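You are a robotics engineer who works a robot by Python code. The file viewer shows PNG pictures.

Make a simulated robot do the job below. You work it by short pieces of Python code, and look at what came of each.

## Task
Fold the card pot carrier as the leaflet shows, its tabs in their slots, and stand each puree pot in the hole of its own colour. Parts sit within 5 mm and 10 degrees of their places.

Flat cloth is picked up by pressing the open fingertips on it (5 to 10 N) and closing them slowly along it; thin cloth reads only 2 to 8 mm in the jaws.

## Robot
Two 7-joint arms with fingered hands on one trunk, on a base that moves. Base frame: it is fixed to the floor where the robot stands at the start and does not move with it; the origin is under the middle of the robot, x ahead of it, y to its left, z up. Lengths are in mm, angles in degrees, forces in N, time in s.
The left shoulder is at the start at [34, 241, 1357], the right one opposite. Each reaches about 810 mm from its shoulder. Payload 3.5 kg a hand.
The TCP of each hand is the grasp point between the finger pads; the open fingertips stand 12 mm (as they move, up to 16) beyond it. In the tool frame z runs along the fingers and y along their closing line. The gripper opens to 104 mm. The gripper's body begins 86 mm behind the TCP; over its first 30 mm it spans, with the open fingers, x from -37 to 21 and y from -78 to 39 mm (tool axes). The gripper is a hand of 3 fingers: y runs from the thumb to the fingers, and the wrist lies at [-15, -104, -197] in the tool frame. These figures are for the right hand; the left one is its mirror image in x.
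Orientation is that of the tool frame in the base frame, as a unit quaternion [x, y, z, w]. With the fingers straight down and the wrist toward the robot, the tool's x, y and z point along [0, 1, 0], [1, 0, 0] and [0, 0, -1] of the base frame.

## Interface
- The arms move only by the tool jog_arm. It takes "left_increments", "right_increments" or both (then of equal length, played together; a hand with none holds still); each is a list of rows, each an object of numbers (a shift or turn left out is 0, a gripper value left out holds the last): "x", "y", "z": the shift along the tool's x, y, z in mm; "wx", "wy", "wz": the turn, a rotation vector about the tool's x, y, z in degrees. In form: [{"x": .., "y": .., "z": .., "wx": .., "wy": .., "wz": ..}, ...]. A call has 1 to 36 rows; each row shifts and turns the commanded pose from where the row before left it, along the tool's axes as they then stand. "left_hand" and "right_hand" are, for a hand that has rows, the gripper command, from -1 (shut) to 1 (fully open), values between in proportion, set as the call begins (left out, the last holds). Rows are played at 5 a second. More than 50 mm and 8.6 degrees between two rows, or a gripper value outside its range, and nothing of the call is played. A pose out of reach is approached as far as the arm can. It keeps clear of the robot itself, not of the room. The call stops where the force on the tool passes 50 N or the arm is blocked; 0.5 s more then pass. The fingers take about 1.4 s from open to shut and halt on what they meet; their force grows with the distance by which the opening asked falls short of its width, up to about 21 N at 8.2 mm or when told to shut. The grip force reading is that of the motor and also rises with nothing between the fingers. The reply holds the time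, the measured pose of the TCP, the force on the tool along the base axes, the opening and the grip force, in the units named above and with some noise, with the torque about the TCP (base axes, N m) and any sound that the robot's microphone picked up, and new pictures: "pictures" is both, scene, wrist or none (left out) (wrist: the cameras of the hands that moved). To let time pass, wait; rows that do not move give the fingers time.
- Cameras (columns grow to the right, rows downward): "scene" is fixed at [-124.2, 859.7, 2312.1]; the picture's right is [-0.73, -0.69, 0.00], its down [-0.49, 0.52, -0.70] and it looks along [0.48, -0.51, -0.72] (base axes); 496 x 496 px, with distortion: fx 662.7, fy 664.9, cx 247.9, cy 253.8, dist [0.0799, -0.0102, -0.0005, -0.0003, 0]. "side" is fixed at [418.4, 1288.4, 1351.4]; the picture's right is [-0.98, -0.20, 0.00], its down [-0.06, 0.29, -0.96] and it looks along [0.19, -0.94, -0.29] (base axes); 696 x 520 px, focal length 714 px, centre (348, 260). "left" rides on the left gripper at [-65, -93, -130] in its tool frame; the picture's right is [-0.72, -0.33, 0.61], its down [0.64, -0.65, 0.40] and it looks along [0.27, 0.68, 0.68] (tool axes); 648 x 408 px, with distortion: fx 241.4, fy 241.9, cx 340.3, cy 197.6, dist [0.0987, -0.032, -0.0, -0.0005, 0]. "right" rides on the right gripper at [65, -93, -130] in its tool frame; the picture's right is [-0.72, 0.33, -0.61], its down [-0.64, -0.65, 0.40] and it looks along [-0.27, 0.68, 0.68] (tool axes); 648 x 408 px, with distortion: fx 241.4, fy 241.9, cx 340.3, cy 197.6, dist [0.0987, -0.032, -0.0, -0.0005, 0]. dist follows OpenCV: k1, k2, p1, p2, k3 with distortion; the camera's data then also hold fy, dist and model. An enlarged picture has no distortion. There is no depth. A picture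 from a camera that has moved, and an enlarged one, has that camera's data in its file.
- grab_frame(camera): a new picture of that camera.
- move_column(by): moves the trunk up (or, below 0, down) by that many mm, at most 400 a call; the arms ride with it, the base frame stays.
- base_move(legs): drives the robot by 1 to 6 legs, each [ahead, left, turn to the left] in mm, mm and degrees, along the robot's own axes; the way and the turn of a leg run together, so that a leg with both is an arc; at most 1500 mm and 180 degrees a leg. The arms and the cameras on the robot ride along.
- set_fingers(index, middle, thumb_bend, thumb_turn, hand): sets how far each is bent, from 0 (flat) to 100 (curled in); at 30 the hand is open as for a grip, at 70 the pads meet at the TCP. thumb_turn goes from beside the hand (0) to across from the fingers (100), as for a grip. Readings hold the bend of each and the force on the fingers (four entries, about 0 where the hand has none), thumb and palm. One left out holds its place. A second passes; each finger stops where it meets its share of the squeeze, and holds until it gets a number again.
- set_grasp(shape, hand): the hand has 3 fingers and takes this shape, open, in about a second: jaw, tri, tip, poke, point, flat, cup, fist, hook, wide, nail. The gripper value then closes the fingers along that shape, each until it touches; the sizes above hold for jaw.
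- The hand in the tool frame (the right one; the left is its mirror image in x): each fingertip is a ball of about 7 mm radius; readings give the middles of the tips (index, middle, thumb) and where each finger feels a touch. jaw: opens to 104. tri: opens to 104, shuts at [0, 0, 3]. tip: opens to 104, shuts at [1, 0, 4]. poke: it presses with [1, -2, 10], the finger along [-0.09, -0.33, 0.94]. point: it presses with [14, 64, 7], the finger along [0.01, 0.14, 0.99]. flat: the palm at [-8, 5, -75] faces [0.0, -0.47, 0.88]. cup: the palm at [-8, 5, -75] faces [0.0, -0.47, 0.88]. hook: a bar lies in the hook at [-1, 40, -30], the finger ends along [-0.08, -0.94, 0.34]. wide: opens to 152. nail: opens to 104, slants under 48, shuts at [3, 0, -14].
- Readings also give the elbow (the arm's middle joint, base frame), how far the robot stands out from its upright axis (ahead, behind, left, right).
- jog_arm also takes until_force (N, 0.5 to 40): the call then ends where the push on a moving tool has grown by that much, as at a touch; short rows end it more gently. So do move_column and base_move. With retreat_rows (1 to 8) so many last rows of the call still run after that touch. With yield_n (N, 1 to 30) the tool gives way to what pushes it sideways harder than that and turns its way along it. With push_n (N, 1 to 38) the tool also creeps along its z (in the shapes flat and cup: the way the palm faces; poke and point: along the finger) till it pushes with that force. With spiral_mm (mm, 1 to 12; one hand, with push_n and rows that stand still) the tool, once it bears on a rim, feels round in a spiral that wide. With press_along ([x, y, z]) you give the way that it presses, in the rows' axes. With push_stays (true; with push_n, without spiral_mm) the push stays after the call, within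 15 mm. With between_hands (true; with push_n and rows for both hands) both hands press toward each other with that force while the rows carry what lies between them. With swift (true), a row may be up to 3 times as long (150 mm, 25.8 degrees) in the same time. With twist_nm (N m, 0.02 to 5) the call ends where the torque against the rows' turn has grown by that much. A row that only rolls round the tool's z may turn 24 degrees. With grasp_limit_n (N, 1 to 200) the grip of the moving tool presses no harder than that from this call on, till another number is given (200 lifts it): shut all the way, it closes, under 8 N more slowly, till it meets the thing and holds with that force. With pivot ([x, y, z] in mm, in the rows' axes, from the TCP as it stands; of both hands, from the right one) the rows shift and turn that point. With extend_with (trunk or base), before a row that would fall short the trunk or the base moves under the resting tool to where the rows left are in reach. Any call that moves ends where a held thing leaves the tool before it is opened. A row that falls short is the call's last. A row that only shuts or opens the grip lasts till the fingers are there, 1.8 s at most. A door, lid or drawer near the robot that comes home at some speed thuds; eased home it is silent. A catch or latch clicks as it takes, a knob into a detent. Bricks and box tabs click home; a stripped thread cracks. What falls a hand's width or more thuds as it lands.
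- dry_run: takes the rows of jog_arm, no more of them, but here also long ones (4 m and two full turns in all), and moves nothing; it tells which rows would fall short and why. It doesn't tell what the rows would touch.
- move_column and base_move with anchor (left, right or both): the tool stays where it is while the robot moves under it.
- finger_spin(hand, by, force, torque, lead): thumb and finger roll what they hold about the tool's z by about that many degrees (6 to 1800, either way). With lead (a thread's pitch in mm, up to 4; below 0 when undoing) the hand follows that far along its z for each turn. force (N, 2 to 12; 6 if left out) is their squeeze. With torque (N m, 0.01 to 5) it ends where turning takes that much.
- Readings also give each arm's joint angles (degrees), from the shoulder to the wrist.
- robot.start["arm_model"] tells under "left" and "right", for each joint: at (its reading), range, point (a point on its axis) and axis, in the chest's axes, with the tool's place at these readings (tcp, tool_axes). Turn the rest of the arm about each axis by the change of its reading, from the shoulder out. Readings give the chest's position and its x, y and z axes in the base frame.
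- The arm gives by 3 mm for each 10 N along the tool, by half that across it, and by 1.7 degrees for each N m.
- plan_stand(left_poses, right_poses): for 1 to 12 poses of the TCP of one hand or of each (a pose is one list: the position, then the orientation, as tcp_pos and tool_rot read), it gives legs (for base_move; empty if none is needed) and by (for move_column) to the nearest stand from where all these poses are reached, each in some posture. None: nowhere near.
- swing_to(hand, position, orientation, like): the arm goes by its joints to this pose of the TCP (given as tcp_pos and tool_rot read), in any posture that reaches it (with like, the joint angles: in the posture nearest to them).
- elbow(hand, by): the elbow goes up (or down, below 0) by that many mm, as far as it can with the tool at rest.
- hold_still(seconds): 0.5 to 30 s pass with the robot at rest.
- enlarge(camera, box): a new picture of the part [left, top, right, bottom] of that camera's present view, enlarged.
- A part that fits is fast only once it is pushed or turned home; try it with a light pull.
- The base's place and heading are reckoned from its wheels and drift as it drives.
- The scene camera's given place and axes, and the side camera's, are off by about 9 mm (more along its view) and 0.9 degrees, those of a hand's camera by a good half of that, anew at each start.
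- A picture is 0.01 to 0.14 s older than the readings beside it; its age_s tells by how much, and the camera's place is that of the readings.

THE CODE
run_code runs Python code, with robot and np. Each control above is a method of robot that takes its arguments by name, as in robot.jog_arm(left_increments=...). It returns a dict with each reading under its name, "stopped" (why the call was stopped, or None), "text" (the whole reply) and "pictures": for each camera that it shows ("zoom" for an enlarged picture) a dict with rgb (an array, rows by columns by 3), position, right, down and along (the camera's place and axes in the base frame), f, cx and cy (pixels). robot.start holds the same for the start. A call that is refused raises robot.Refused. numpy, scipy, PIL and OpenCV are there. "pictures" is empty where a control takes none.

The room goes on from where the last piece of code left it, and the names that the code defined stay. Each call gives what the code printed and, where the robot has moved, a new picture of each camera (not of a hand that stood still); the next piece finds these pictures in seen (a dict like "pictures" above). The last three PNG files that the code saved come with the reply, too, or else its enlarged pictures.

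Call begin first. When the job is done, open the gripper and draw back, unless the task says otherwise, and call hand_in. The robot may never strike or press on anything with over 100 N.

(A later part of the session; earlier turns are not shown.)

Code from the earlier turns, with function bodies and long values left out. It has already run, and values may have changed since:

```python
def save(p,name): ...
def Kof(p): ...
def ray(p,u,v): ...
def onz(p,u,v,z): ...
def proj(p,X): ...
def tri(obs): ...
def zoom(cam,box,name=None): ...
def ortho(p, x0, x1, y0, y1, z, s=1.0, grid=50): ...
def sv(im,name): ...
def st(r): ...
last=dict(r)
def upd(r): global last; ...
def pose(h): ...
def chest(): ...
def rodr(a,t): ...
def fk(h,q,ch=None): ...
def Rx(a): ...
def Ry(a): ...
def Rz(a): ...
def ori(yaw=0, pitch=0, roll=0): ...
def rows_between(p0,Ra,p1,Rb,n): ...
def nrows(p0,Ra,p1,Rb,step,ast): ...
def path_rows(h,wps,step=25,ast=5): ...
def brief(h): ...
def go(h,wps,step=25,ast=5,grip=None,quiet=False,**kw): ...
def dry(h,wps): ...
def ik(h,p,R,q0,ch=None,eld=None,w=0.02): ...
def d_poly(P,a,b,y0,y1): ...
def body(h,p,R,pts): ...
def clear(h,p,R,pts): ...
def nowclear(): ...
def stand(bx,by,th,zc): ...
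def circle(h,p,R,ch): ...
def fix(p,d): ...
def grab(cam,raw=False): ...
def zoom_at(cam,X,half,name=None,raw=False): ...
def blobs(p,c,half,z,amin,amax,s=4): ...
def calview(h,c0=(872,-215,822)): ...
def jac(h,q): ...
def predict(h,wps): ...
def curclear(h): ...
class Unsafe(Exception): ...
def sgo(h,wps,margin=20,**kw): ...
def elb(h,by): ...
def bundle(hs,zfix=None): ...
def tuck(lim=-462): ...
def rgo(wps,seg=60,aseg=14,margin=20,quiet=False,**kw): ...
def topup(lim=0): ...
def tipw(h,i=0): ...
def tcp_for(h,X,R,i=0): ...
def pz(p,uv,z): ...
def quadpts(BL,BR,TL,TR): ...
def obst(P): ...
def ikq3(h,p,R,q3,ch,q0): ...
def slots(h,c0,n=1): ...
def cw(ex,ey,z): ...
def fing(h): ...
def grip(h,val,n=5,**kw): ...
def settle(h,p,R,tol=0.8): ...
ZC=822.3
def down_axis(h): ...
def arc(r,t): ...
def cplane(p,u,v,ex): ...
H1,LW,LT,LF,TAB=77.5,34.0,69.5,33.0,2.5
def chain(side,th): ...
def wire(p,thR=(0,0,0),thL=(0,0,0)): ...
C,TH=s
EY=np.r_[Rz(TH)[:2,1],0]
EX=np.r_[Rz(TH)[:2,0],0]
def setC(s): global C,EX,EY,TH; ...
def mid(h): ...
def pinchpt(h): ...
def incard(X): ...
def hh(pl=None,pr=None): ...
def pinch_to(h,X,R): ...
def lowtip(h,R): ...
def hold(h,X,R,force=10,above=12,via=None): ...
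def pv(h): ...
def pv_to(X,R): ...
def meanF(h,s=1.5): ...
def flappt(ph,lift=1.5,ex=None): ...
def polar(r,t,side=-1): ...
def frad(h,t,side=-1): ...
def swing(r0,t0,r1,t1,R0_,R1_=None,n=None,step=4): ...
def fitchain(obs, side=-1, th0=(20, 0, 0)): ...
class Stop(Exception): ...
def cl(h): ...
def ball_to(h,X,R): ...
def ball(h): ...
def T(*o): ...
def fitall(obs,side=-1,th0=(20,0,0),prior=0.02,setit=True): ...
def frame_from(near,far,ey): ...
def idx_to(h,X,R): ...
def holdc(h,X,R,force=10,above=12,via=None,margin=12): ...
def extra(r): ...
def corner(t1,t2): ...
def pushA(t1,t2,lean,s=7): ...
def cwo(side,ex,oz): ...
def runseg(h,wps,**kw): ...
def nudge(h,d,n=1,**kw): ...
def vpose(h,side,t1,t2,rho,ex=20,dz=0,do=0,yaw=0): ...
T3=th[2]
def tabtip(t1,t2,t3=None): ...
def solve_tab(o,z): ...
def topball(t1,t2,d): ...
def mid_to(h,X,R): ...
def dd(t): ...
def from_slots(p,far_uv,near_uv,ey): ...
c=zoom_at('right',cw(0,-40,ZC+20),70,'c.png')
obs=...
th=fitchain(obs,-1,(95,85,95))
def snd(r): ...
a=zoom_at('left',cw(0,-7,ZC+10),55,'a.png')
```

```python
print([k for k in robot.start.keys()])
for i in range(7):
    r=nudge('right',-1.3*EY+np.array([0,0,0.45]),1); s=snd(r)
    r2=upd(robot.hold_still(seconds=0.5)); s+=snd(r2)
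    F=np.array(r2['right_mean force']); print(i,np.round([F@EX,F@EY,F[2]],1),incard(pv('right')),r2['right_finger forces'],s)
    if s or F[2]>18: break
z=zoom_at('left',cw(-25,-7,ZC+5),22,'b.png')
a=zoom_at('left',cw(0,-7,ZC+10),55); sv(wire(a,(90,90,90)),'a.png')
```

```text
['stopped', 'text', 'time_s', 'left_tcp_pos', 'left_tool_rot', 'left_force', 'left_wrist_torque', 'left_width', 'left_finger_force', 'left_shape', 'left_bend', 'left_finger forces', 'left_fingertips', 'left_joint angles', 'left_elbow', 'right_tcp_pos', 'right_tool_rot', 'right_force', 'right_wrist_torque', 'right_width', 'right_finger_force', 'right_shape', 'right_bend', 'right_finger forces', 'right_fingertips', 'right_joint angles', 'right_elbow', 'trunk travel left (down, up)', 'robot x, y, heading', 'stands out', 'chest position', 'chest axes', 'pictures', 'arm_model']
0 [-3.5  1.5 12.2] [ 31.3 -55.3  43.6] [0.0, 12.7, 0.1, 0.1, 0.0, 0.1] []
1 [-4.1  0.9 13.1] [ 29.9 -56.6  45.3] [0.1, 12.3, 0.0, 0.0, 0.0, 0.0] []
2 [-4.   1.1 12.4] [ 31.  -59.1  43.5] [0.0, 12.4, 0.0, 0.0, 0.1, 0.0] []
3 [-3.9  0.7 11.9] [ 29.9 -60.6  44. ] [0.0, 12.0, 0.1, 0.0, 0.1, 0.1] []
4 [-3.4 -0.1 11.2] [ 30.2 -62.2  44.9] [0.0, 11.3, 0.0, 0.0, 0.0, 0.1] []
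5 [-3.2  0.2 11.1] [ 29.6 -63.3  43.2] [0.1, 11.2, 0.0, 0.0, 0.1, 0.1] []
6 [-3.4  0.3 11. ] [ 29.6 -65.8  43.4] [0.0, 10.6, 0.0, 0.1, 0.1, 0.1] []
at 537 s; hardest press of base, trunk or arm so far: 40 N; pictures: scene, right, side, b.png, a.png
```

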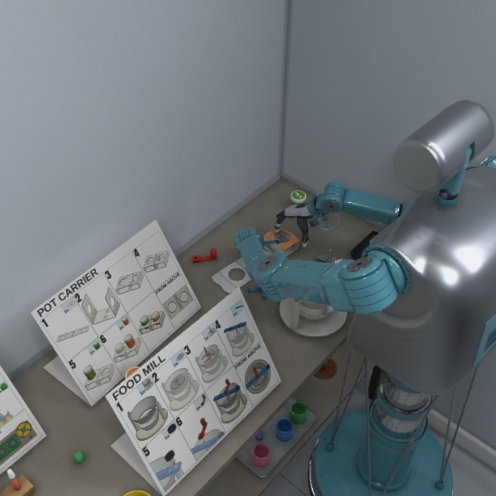

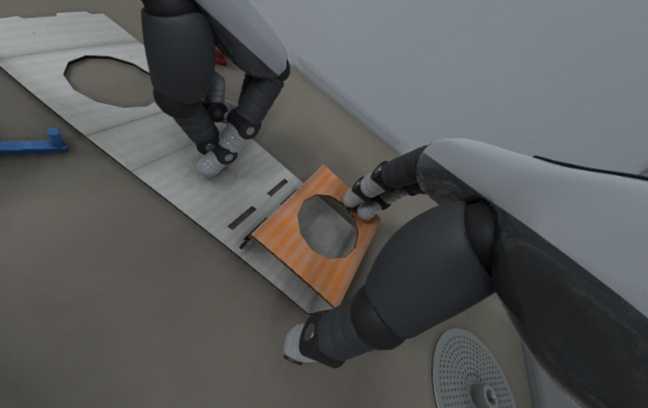

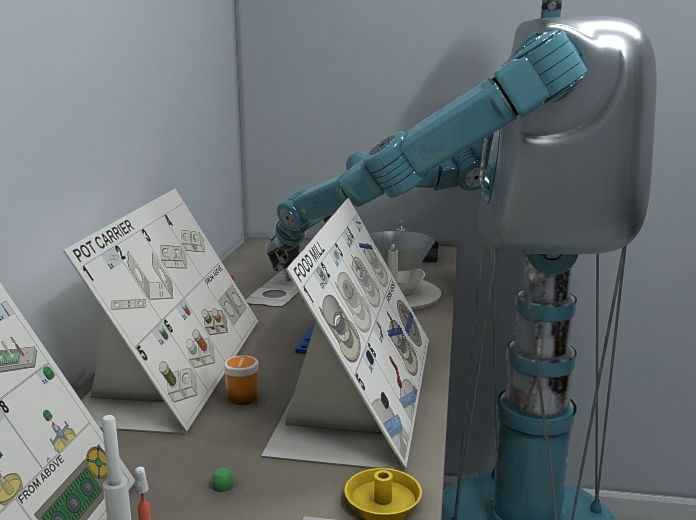

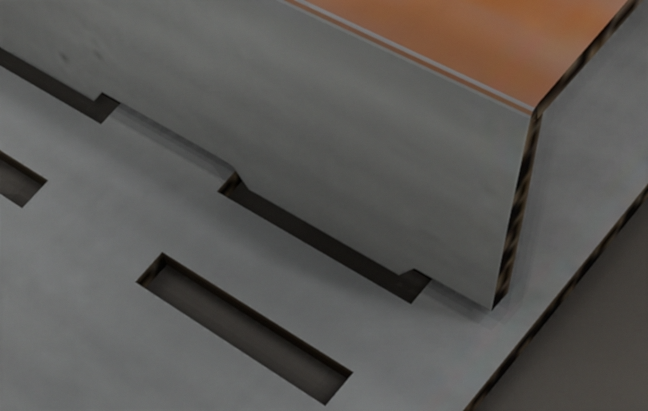

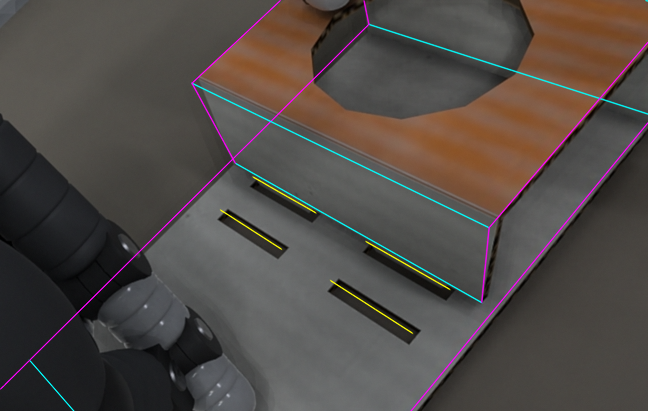

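```python
r=nudge('right',2.2*EY,2); print(snd(r)); meanF('right',0.5)
a=zoom_at('left',cw(0,-7,ZC+10),55); sv(wire(a,(90,90,90)),'a.png')
z=zoom_at('left',cw(-25,-7,ZC+5),22,'b.png')
fing('left'); print(incard(tipw('left',2)),incard(tipw('left',0)),incard(tipw('right',0)),incard(tipw('right',1)),incard(tipw('right',2)))
for yaw in (-27,-40,-55,-70):
  for roll in (-19,-28):
    for pitch in (-3,8):
        R=ori(yaw,pitch,roll); P=tcp_for('left',cw(-20,-12,ZC+34+8),R,2)
        print(yaw,pitch,roll,hh(pl=(P,R)),predict('left',[(pose('left')[0]+[0,0,45],None),(P,R)])[:2])
```

```text
[]
   meanF card [-2.7 -0.6 11.8] other [-2.3, 1.5, 14.6] pv [ 31.3 -63.6  44.6]
    left_touch: [-, -, [6.4, 1.5, -5.4]]
    right_touch: [-, [-16.3, 53.2, 12.3], -]
   tips [[-4.3, -10.8, -2.1], [9.1, -2.5, -58.1], [4.2, 4.8, -2.5]] ff [0.0, 0.1, 0.0, 0.0, 28.2, 0.0] bend [75.0, 100.0, 76.0, 100.0] w 0.0
[ 2.9 48.7 10.4] [-14.6  47.2  13.3] [ 29.2 -47.   46.2] [ 30.  -64.6  43.6] [-73.6 -66.8  44. ]
-27 -3 -19 (-15, (np.int64(5), np.int64(5))) ({'millleaf': 29, 'potleaf': 161, 'mill': 42, 'wallR': 311, 'wallB': 171}, np.float64(0.0005636310546498579))
-27 8 -19 (-8, (np.int64(5), np.int64(5))) ({'millleaf': 28, 'potleaf': 161, 'mill': 19, 'wallR': 317, 'wallB': 171}, np.float64(0.0005636310546498579))
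-27 -3 -28 (8, (np.int64(5), np.int64(5))) ({'millleaf': 29, 'potleaf': 161, 'mill': 42, 'wallR': 327, 'wallB': 171}, np.float64(0.0005636310546498579))
-27 8 -28 (6, (np.int64(5), np.int64(5))) ({'millleaf': 24, 'potleaf': 161, 'mill': 20, 'wallR': 334, 'wallB': 171}, np.float64(0.0005636310546498579))
-40 -3 -19 (5, (np.int64(5), np.int64(5))) ({'millleaf': 29, 'potleaf': 161, 'mill': 42, 'wallR': 314, 'wallB': 171}, np.float64(0.0005636310546498579))
-40 8 -19 (13, (np.int64(5), np.int64(5))) ({'millleaf': 29, 'potleaf': 161, 'mill': 16, 'wallR': 324, 'wallB': 171}, np.float64(0.0005636310546498579))
-40 -3 -28 (28, (np.int64(5), np.int64(5))) ({'millleaf': 29, 'potleaf': 161, 'mill': 42, 'wallR': 323, 'wallB': 171}, np.float64(0.583959506937173))
-40 8 -28 (29, (np.int64(5), np.int64(5))) ({'millleaf': 27, 'potleaf': 161, 'mill': 23, 'wallR': 333, 'wallB': 171}, np.float64(0.0005636310546498579))
-55 -3 -19 (13, (np.int64(4), np.int64(4))) ({'millleaf': 29, 'potleaf': 161, 'mill': 41, 'wallR': 295, 'wallB': 171}, np.float64(32.85613857493619))
-55 8 -19 (24, (np.int64(4), np.int64(4))) ({'millleaf': 29, 'potleaf': 161, 'mill': 22, 'wallR': 322, 'wallB': 171}, np.float64(0.0012221425109787182))
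-55 -3 -28 (23, (np.int64(4), np.int64(4))) ({'millleaf': 29, 'potleaf': 160, 'mill': 42, 'wallR': 210, 'wallB': 165}, np.float64(414.9572947804611))
-55 8 -28 (32, (np.int64(4), np.int64(4))) ({'millleaf': 29, 'potleaf': 152, 'mill': 36, 'wallR': 274, 'wallB': 171}, np.float64(88.60093148839917))
-70 -3 -19 (6, (np.int64(4), np.int64(4))) ({'millleaf': 29, 'potleaf': 161, 'mill': 22, 'wallR': 221, 'wallB': 171}, np.float64(211.32060075434896))
-70 8 -19 (18, (np.int64(4), np.int64(4))) ({'millleaf': 29, 'potleaf': 155, 'mill': 17, 'wallR': 208, 'wallB': 171}, np.float64(734.2154127290777))
-70 -3 -28 (14, (np.int64(4), np.int64(4))) ({'millleaf': 29, 'potleaf': 154, 'mill': 42, 'wallR': 228, 'wallB': 166}, np.float64(1022.6564425312828))
-70 8 -28 (25, (np.int64(4), np.int64(4))) ({'millleaf': 29, 'potleaf': 146, 'mill': 42, 'wallR': 207, 'wallB': 171}, np.float64(1190.607890880154))
at 538 s; hardest press of base, trunk or arm so far: 40 N; pictures: scene, side, a.png, b.png
```

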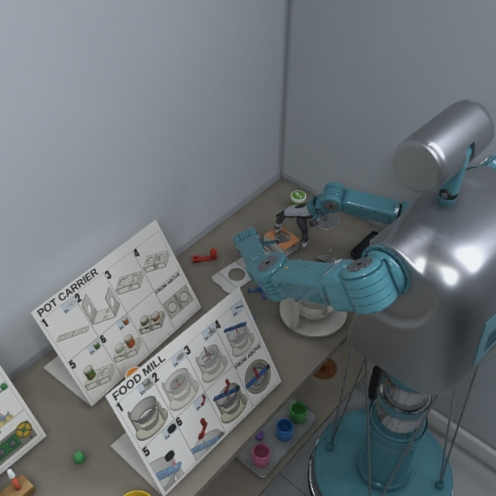

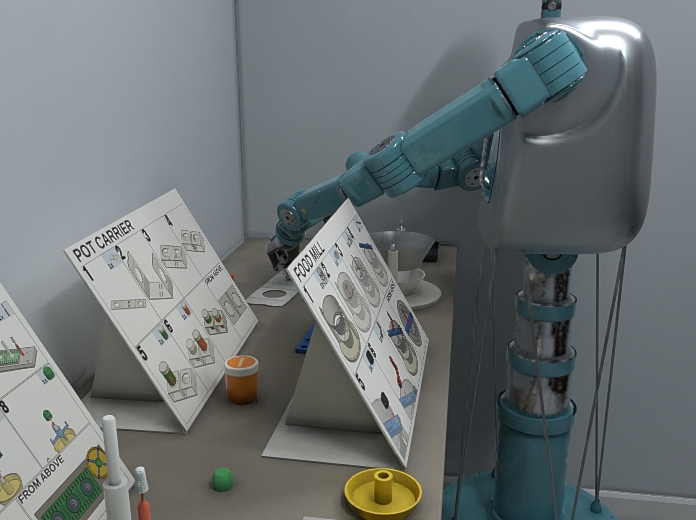

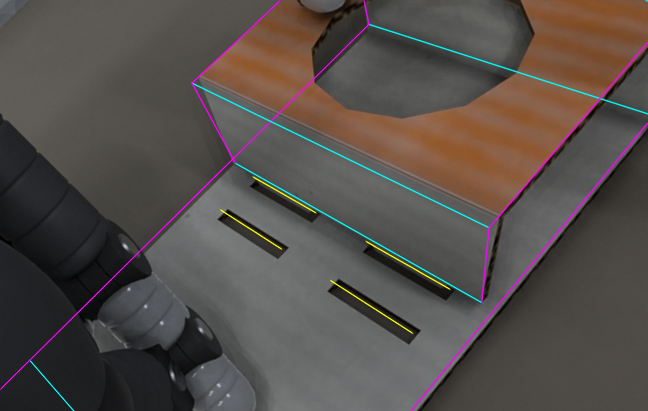

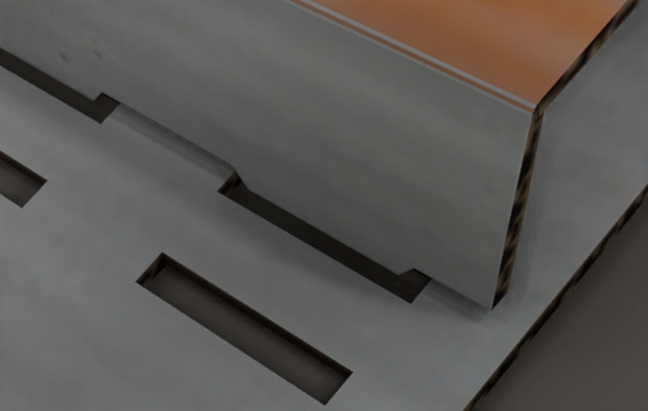

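```python
p0,R0_=pose('left')
r=sgo('left',[(p0+[0,6,50],None)],margin=12,step=8,until_force=None) if False else sgo('left',[(p0+[0,6,50],None)],margin=12,step=8)
fing('left'); meanF('right',0.5)
R=ori(-40,2,-26); P=tcp_for('left',cw(-20,-15,ZC+34+8+12),R,2)
print(hh(pl=(P,R)),hh(pl=(P-[0,0,14],R)))
Pm=pose('left')[0]
r=sgo('left',[(Pm,R)],margin=12,step=10,ast=4)
print(hh())
r=sgo('left',[(P,R)],margin=12,step=6,until_force=5); print(hh()); fing('left')
print(incard(tipw('left',2)),incard(tipw('left',0)))
a=zoom_at('left',cw(0,-7,ZC+10),55); sv(wire(a,(90,90,90)),'a.png')
c=zoom_at('right',cw(0,-30,ZC+20),70,'c.png')
```

```text
L t 540.9 p [844.5, -207.4, 873.5] F [0.0, -0.1, 0.9] w 0.0 ff 15.2 el [590.5, 68.0, 1151.9] q [61.5, 12.4, -80.4, 52.1, 74.2, -35.4, 15.1] 
   elbow forecast [ 588.    71.  1159.1] min clear millleaf 22
   tips [[-4.3, -10.8, -2.1], [9.1, -2.5, -58.1], [6.4, 4.1, -2.2]] ff [0.1, 0.0, 0.0, 0.0, 0.0, 0.0] bend [75.0, 100.0, 74.0, 100.0] w 0.0
   meanF card [-1.4 -1.1  9.9] other [-0.5, -0.7, 0.3] pv [ 32.1 -64.3  42.7]
    right_touch: [-, [-15.5, 54.2, 11.3], -]
(20, (np.int64(5), np.int64(5))) (19, (np.int64(5), np.int64(5)))
L t 542.7 p [844.8, -207.7, 873.8] F [0.0, 0.1, -0.5] w 0.0 ff 14.8 el [586.3, 39.5, 1144.7] q [58.7, 6.5, -66.0, 34.1, 98.1, -43.1, -27.7] 
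   elbow forecast [ 583.7   42.2 1143.9] min clear millleaf 29
(94, (np.int64(5), np.int64(5)))
L t 546.2 p [817.3, -275.6, 876.9] F [-0.1, -0.1, 0.0] w 0.0 ff 15.0 el [580.1, 25.4, 1139.8] q [58.5, 4.2, -74.4, 43.0, 91.6, -35.8, -11.6] 
   elbow forecast [ 580.1   24.2 1138.7] min clear millleaf 39
(22, (np.int64(5), np.int64(5)))
   tips [[-4.1, -9.0, -1.0], [8.9, -3.2, -53.7], [6.1, 3.1, -1.3]] ff [0.0, 0.0, 0.1, 0.0, 0.1, 0.0] bend [74.0, 98.0, 72.0, 100.0] w 0.0
[-20.  -14.1  53.2] [-35.3 -14.9  57. ]
at 546 s; hardest press of base, trunk or arm so far: 40 N; pictures: scene, left, side, a.png, c.png
```

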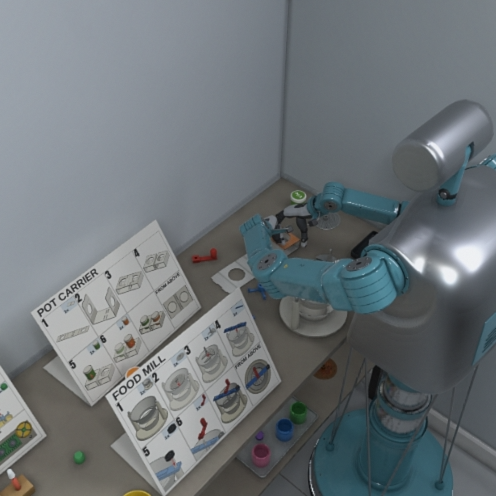

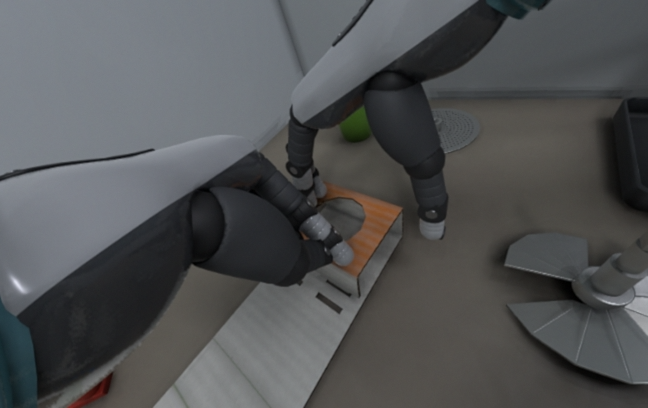

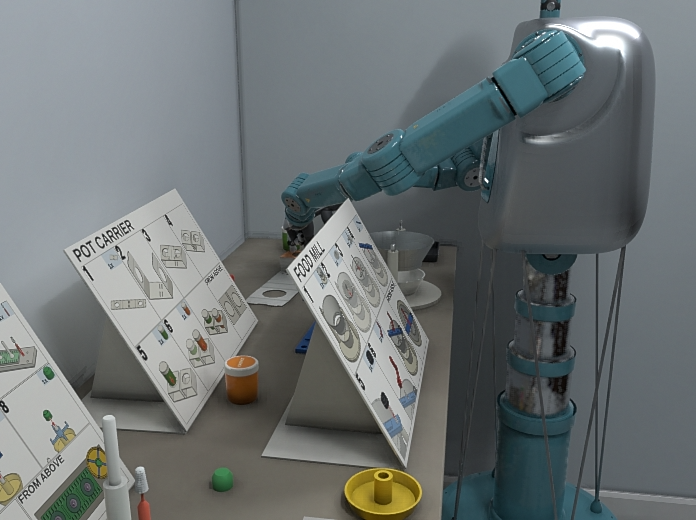

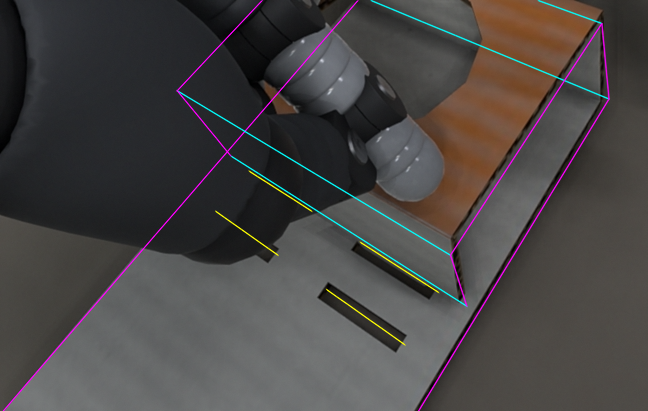

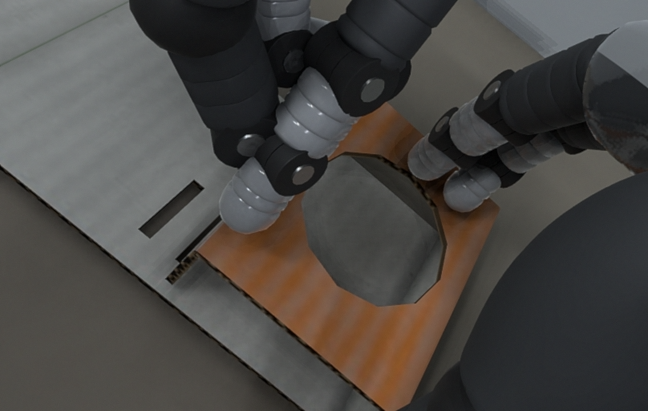

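```python
p,R=pose('left')
r=go('left',[(p-[0,0,16],R)],step=1.2,until_force=2.0); print(snd(r))
r=upd(robot.hold_still(seconds=0.5)); print(snd(r),r['left_mean force'],r['right_mean force'],incard(tipw('left',2)),r.get('left_touch'))
z=zoom_at('left',cw(-25,-7,ZC+5),22,'b.png')
c=zoom_at('right',cw(-25,-10,ZC+15),35,'c.png')
```

```text
>> stopped in row 8 (left hand): the force on the tool changed by as much as was asked; the commanded pose now lies on the row's line, as far along as the tool got
L t 548.9 p [816.3, -274.7, 870.2] F [0.4, -0.1, 0.5] w 0.0 ff 15.3 el [577.9, 16.8, 1139.1] q [57.9, 3.2, -73.6, 41.0, 92.3, -35.7, -13.8] STOP:stopped in row 8 (left hand): the force on the tool changed by as much as was asked; the commanded pose now lies on the row's line, as far along as the tool got
[]
[] [0.19, 0.43, 0.19] [-0.89, 0.63, 2.86] [-19.9 -14.4  46.2] None
at 549 s; hardest press of base, trunk or arm so far: 40 N; pictures: scene, left, side, b.png, c.png
```

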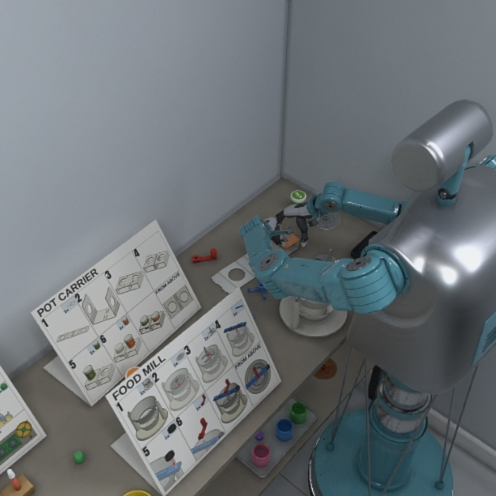

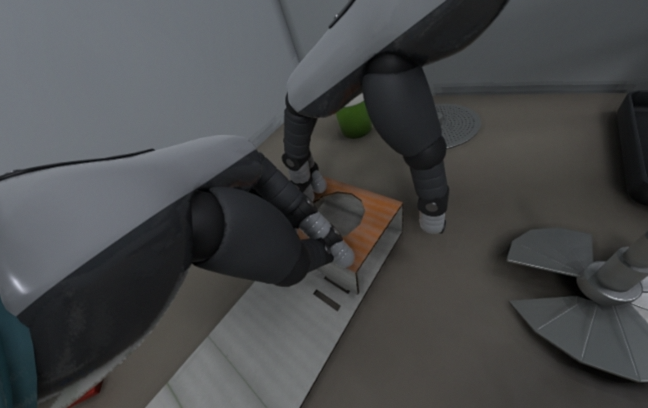

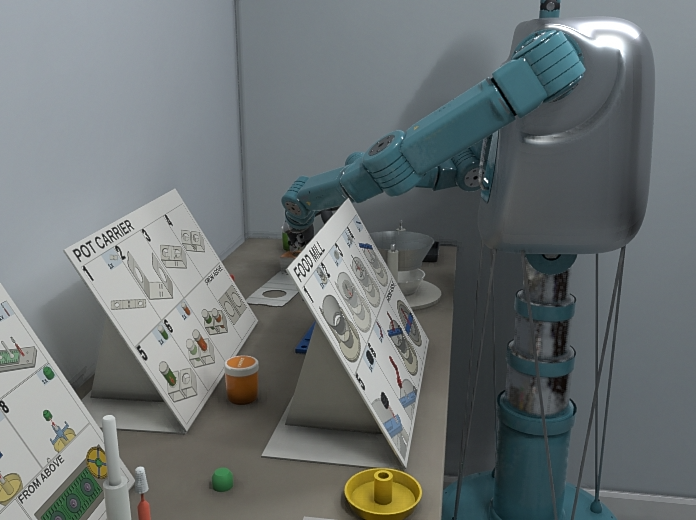

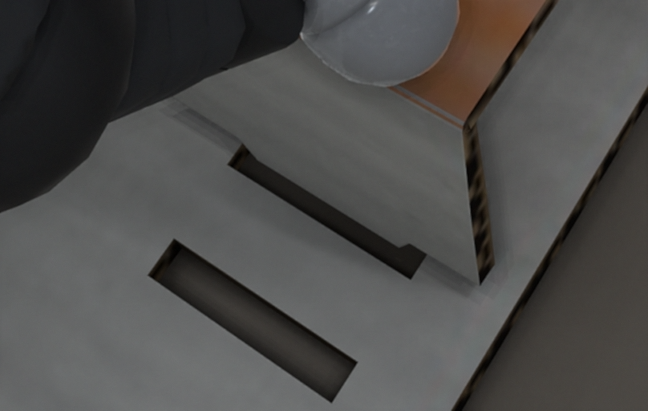

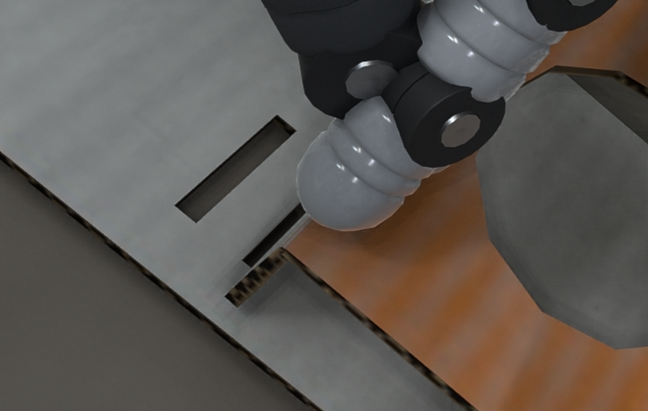

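```python
for i in range(10):
    r=nudge('left',[0,0,-1.0],1); s=snd(r)
    r2=upd(robot.hold_still(seconds=0.5)); s+=snd(r2)
    F=np.array(r2['left_mean force']); print(i,np.round([F@EX,F@EY,F[2]],1),incard(tipw('left',2)),r2['right_mean force'],r2['left_finger forces'],s)
    if s or F[2]>6: break
z=zoom_at('left',cw(-25,-7,ZC+5),22,'b.png')
c=zoom_at('right',cw(-25,-10,ZC+15),35,'c.png')
```

```text
0 [-0.4  1.   2. ] [-19.7 -14.6  45.7] [-0.7, 0.02, 1.26] [0.0, 0.0, 0.0, 0.0, 0.0, 0.0] []
1 [-1.2  0.9  4.8] [-20.5 -15.1  47.4] [0.17, -0.76, 2.07] [0.0, 0.1, 0.0, 0.0, 0.1, 0.0] []
2 [-2.4  0.4  5.9] [-19.  -16.4  46.1] [0.17, 0.08, 0.44] [0.1, 0.1, 0.0, 0.1, 0.0, 0.0] []
3 [-0.7 -0.2  6.2] [-19.3 -16.2  45.9] [-0.32, -0.62, 0.86] [0.1, 0.1, 0.1, 0.0, 0.1, 0.0] []
at 553 s; hardest press of base, trunk or arm so far: 40 N; pictures: scene, side, b.png, c.png
```

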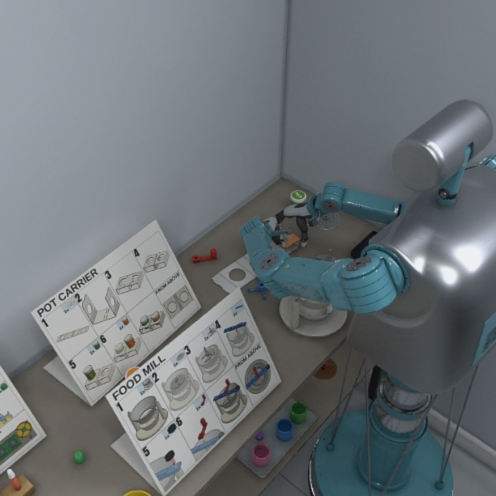

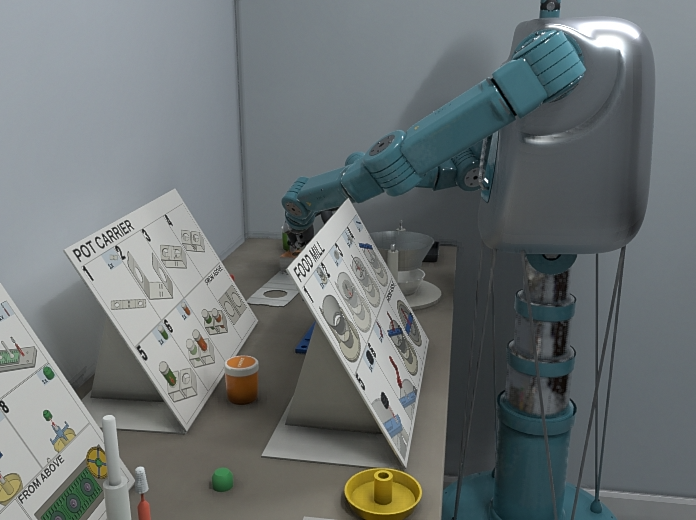

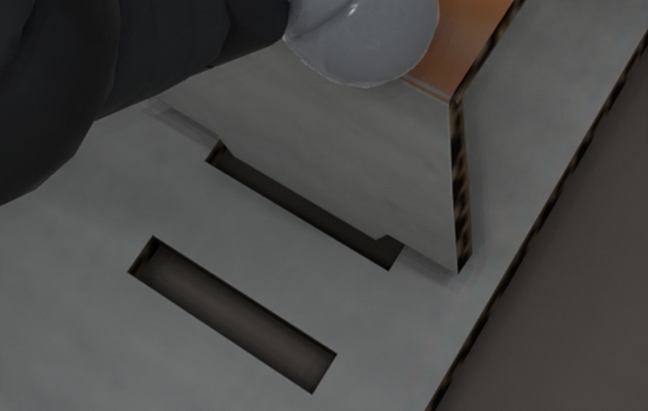

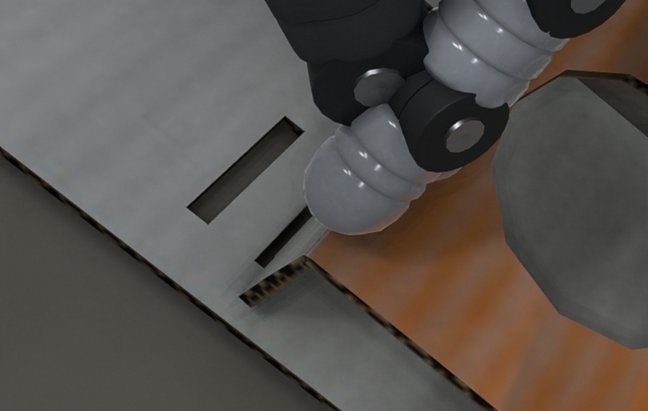

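```python
print(last['text']); print(hh(),curclear('left'),curclear('right'))
a=zoom_at('scene',[760,-260,980],200,'a.png')
b=zoom_at('side',[760,-260,960],170,'b.png')
save(grab('right'),'c.png')
```

```text
time_s: 553.5
left_tcp_pos: [817.2, -276.3, 868.9]
left_tool_rot: [0.882, 0.414, -0.197, 0.112]
left_force: [-1.5, -0.3, 5.9]
left_mean force: [-0.75, -0.12, 6.2]
left_wrist_torque: [-0.01, -0.06, -0.01]
left_width: 0.0
left_finger_force: 15.1
left_shape: tip
left_bend: [75.0, 100.0, 73.0, 100.0]
left_finger forces: [0.1, 0.1, 0.1, 0.0, 0.1, 0.0]
left_fingertips: [[-4.0, -9.6, -1.4], [8.9, -2.0, -57.8], [5.1, 4.5, -1.6]]
left_joint angles: [57.7, 2.6, -73.1, 39.9, 92.8, -35.7, -15.0]
left_elbow: [580.9, 16.6, 1138.9]
right_tcp_pos: [819.0, -319.5, 870.6]
right_tool_rot: [0.687, 0.723, 0.06, -0.049]
right_force: [-0.5, 1.0, 0.8]
right_mean force: [-0.32, -0.62, 0.86]
right_wrist_torque: [-0.04, -0.04, 0.02]
right_width: 87.6
right_finger_force: 0.1
right_shape: jaw
right_bend: [36.0, 36.0, 37.0, 98.0]
right_finger forces: [0.0, 0.6, 0.1, 0.0, 0.0, 0.1]
right_fingertips: [[5.8, 52.0, 4.2], [-11.1, 52.8, 3.6], [0.2, -52.5, 3.4]]
right_touch: [-, [-15.6, 53.0, 12.0], -]
right_joint angles: [29.6, 12.6, -34.4, 81.9, 13.5, -59.8, 31.7]
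right_elbow: [465.1, -495.8, 1050.6]
trunk travel left (down, up): [-403.0, 351.0]
robot x, y, heading: [281.8, -197.8, -2.0]
stands out: [618.0, 240.0, 302.0, 362.0]
chest position: [300.9, -201.2, 1310.1]
chest axes: [[0.9977, -0.0323, -0.0593], [0.0323, 0.9995, -0.0001], [0.0592, -0.0018, 0.9982]]
hardest press of base, trunk or arm so far: 40 N
stops so far: 1
(19, (np.int64(5), np.int64(5))) {'millleaf': 45, 'potleaf': 186, 'mill': 43, 'wallR': 320, 'wallB': 192} {'millleaf': 347, 'potleaf': 355, 'mill': 53, 'wallR': 33, 'wallB': 219}
at 553 s; hardest press of base, trunk or arm so far: 40 N; pictures: a.png, b.png, c.png
```

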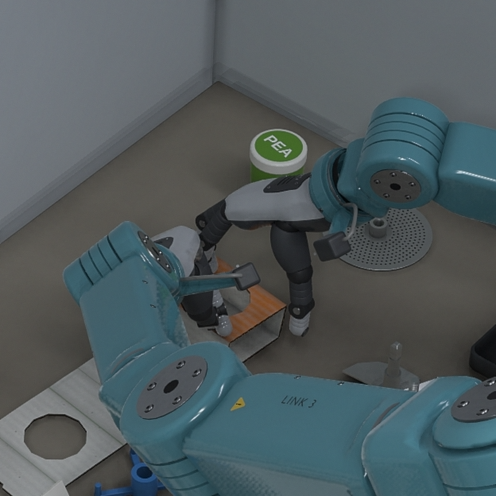

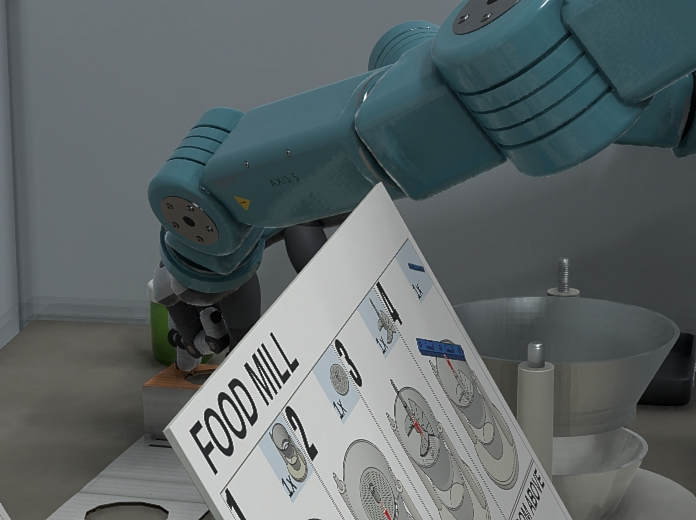

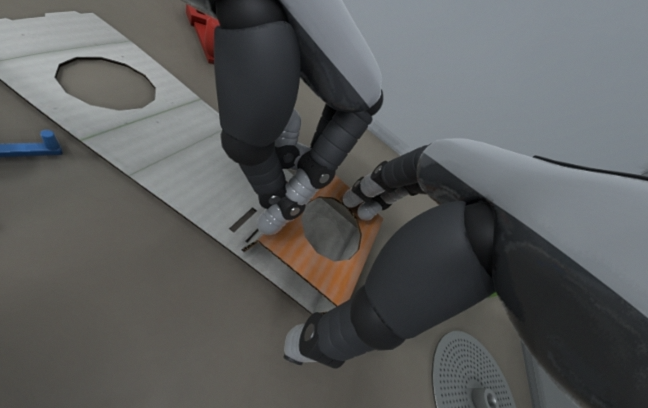

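```python
Lc=[(128,272),(153,236),(338,354),(315,393),(205,161),(390,270)]
Rc=[(286,116),(304,131),(207,225),(187,209),(254,261)]
Lw=[incard(onz(z,u,v,ZC)) for u,v in Lc]; Rw=[incard(onz(c,u,v,ZC)) for u,v in Rc]
print(np.array(Lw)); print(np.array(Rw))
dL=np.mean(Lw[:4],0); dR=np.mean(Rw[:4],0); print(dL,dR)
def shifted(p,d):
    q=dict(p); q['position']=np.array(p['position'])+d[0]*EX+d[1]*EY; return q
tgt=np.array([-22,7.35])
z2=shifted(z,tgt-dL[:2]); c2=shifted(c,tgt-dR[:2])
def tri2(A,B):
    M=np.zeros((3,3)); b_=np.zeros(3)
    for p,u,v in (A,B):
        o,r_=ray(p,u,v); Pm=np.eye(3)-np.outer(r_,r_); M+=Pm; b_+=Pm@o
    return incard(np.linalg.solve(M,b_))
print('flap outer face bottom',tri2((z2,457,273),(c2,238,297)),'inner',tri2((z2,472,258),(c2,250,308)))
print('h3',tri2((z2,450,103),(c2,304,257)))
for nm,uv in [('shoulder',(388,234)),('tab tip',(375,241)),('corner',(457,273)),('corner in',(472,258))]:
    print(nm,[incard(onz(z2,*uv,ZC+h_)) for h_ in (-2,0,1,2,3)])
print(incard(z2['position']),incard(c2['position']))
```

```text
[[ -6.8   9.1   0. ]
 [ -6.7   4.5   0. ]
 [-32.7   3.6   0. ]
 [-32.9   8.    0. ]
 [ -6.3  -5.5   0. ]
 [-32.3  -6.5   0. ]]
[[ -7.    8.3   0. ]
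 [ -6.9   3.9   0. ]
 [-33.2   2.9   0. ]
 [-33.3   7.3   0. ]
 [-32.8  -7.1   0. ]]
[-19.8   6.3   0. ] [-20.1   5.6   0. ]
flap outer face bottom [-42.5  -8.2   3.3] inner [-42.1 -10.7   1.7]
h3 [-45.4 -13.7  35.1]
shoulder [array([-31.2,  -9. ,  -2. ]), array([-32.1,  -8.5,   0. ]), array([-32.5,  -8.3,   1. ]), array([-33. ,  -8.1,   2. ]), array([-33.4,  -7.9,   3. ])]
tab tip [array([-30.4,  -7.6,  -2. ]), array([-31.3,  -7.2,   0. ]), array([-31.7,  -7. ,   1. ]), array([-32.2,  -6.7,   2. ]), array([-32.6,  -6.5,   3. ])]
corner [array([-40.2,  -9.4,  -2. ]), array([-41.,  -9.,   0.]), array([-41.4,  -8.7,   1. ]), array([-41.8,  -8.5,   2. ]), array([-42.2,  -8.3,   3. ])]
corner in [array([-40.7, -11.6,  -2. ]), array([-41.5, -11.1,   0. ]), array([-41.9, -10.9,   1. ]), array([-42.3, -10.6,   2. ]), array([-42.7, -10.4,   3. ])]
[-113.3   33.4  187. ] [-116.6  -24.3  178.3]
at 553 s; hardest press of base, trunk or arm so far: 40 N; pictures: none, as the robot has not moved
```

```python
for i in range(6):
    r=nudge('left',1.0*EY+np.array([0,0,-0.6]),1); s=snd(r)
    r2=upd(robot.hold_still(seconds=0.5)); s+=snd(r2)
    F=np.array(r2['left_mean force']); print(i,np.round([F@EX,F@EY,F[2]],1),incard(tipw('left',2)),r2['right_mean force'],r2['left_finger forces'],s)
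    if s or F[2]>14: break
z=zoom_at('left',cw(-25,-7,ZC+5),22,'b.png')
c=zoom_at('right',cw(-25,-10,ZC+15),35,'c.png')
```

```text
>> heard: click, click
0 [-0.1  1.3  3.8] [-20.1 -13.9  44.3] [0.31, -0.02, -0.15] [0.1, 0.0, 0.0, 0.0, 0.0, 0.1] ['heard: click, click']
at 555 s; hardest press of base, trunk or arm so far: 40 N; pictures: scene, side, b.png, c.png
```

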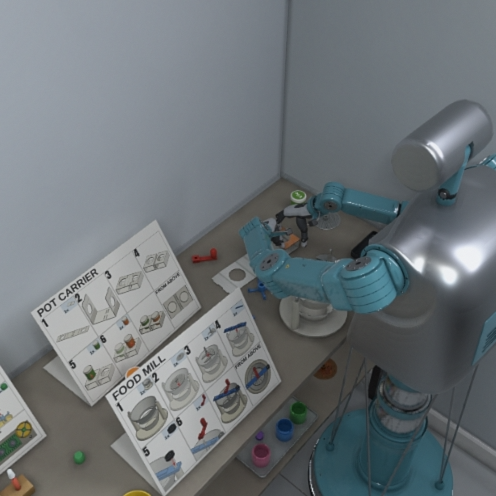

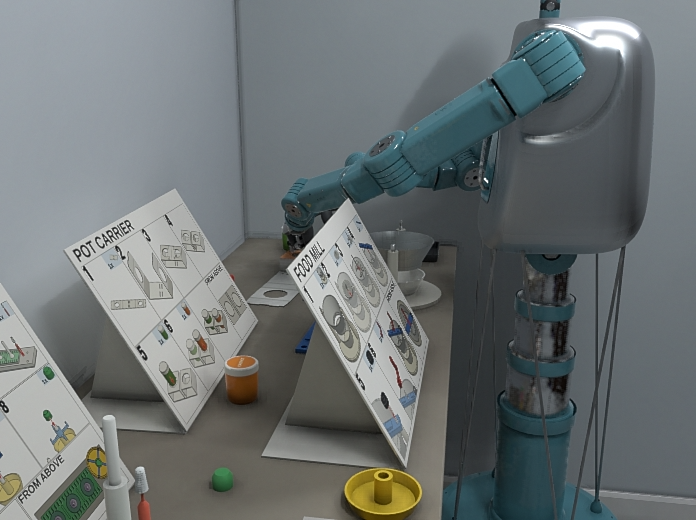

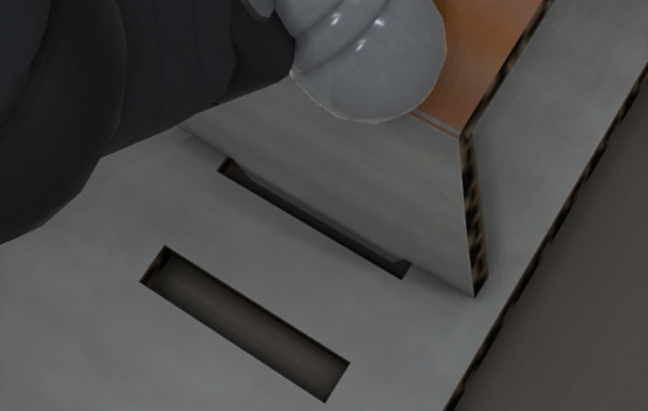

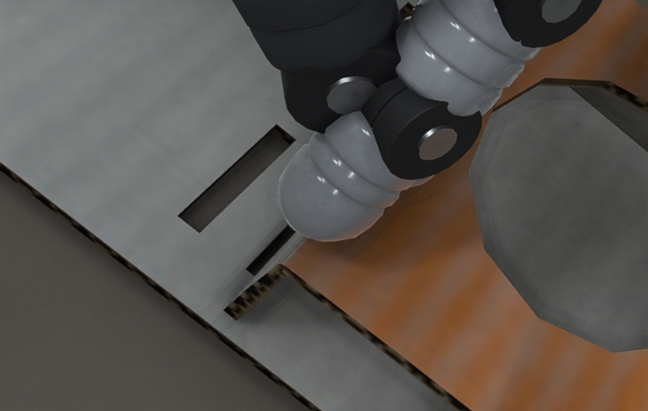

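```python
r=nudge('left',2.0*EY,2); print(snd(r))
p,R=pose('left'); r=sgo('left',[(p+[0,3,25],None),(p+[5,60,50],None)],margin=12,step=8); print(snd(r))
tuck()
p,R=pose('right'); r=sgo('right',[(p+[0,0,25],None)],margin=12,step=6); print(snd(r))
a=zoom_at('left',cw(0,-30,ZC+10),65); sv(wire(a,(90,90,90)),'a.png')
c=zoom_at('right',cw(0,-30,ZC+10),65); sv(wire(c,(90,90,90)),'c.png')
```

```text
[]
Traceback (most recent call last):
  File "code115", line 3, in <module>
    p,R=pose('left'); r=sgo('left',[(p+[0,3,25],None),(p+[5,60,50],None)],margin=12,step=8); print(snd(r))
                        ~~~^^^^^^^^^^^^^^^^^^^^^^^^^^^^^^^^^^^^^^^^^^^^^^^^^^^^^^^^^^^^^^^^
  File "code18", line 26, in sgo
    if min(w.values())<margin or err>6: raise Unsafe(f'{h} forecast {w} err {err:.1f} elbow {el} q {q}')
                                        ^^^^^^^^^^^^^^^^^^^^^^^^^^^^^^^^^^^^^^^^^^^^^^^^^^^^^^^^^^^^^^^^
Unsafe: left forecast {'millleaf': 11, 'potleaf': 156, 'mill': 48, 'wallR': 326, 'wallB': 186} err 0.0 elbow [ 584.4   97.5 1153.1] q [ 60.5  18.1 -74.5  60.   90.4 -39.4  -4.6]
at 555 s; hardest press of base, trunk or arm so far: 40 N; pictures: scene, side
```

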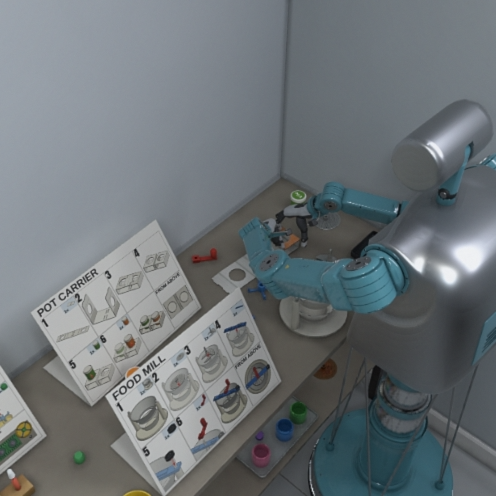

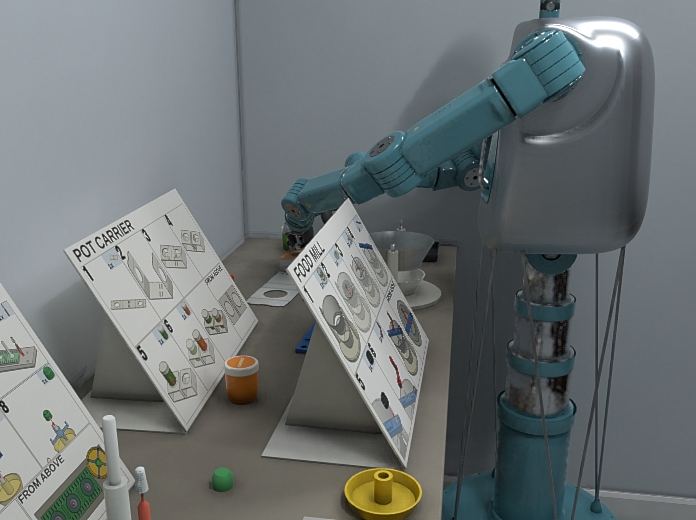

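```python
p,R=pose('left'); r=sgo('left',[(p+[0,3,25],None),(p+[15,40,45],ori(-27,-3,-19))],margin=12,step=8); print(snd(r))
tuck()
p,R=pose('right'); r=sgo('right',[(p+[0,0,25],None)],margin=12,step=6); print(snd(r),hh())
a=zoom_at('left',cw(0,-30,ZC+10),65); sv(wire(a,(90,90,90)),'a.png')
c=zoom_at('right',cw(0,-30,ZC+10),65); sv(wire(c,(90,90,90)),'c.png')
```

```text
L t 558.4 p [829.9, -232.4, 911.8] F [-0.3, -0.5, -0.3] w 0.0 ff 15.4 el [597.5, 78.2, 1170.6] q [66.1, 14.8, -85.1, 64.0, 66.2, -37.9, 32.0] 
   elbow forecast [ 599.2   76.5 1172.9] min clear millleaf 36
[]
R t 561.3 p [819.0, -319.3, 894.8] F [0.3, -0.1, 0.6] w 87.5 ff 0.1 el [458.8, -474.4, 1044.6] q [27.4, 8.3, -26.7, 86.1, 10.8, -65.7, 25.3] 
   elbow forecast [ 449.8 -448.1 1036. ] min clear wallR 53
[] (31, (np.int64(5), np.int64(5)))
at 561 s; hardest press of base, trunk or arm so far: 40 N; pictures: scene, right, left, side, a.png, c.png
```

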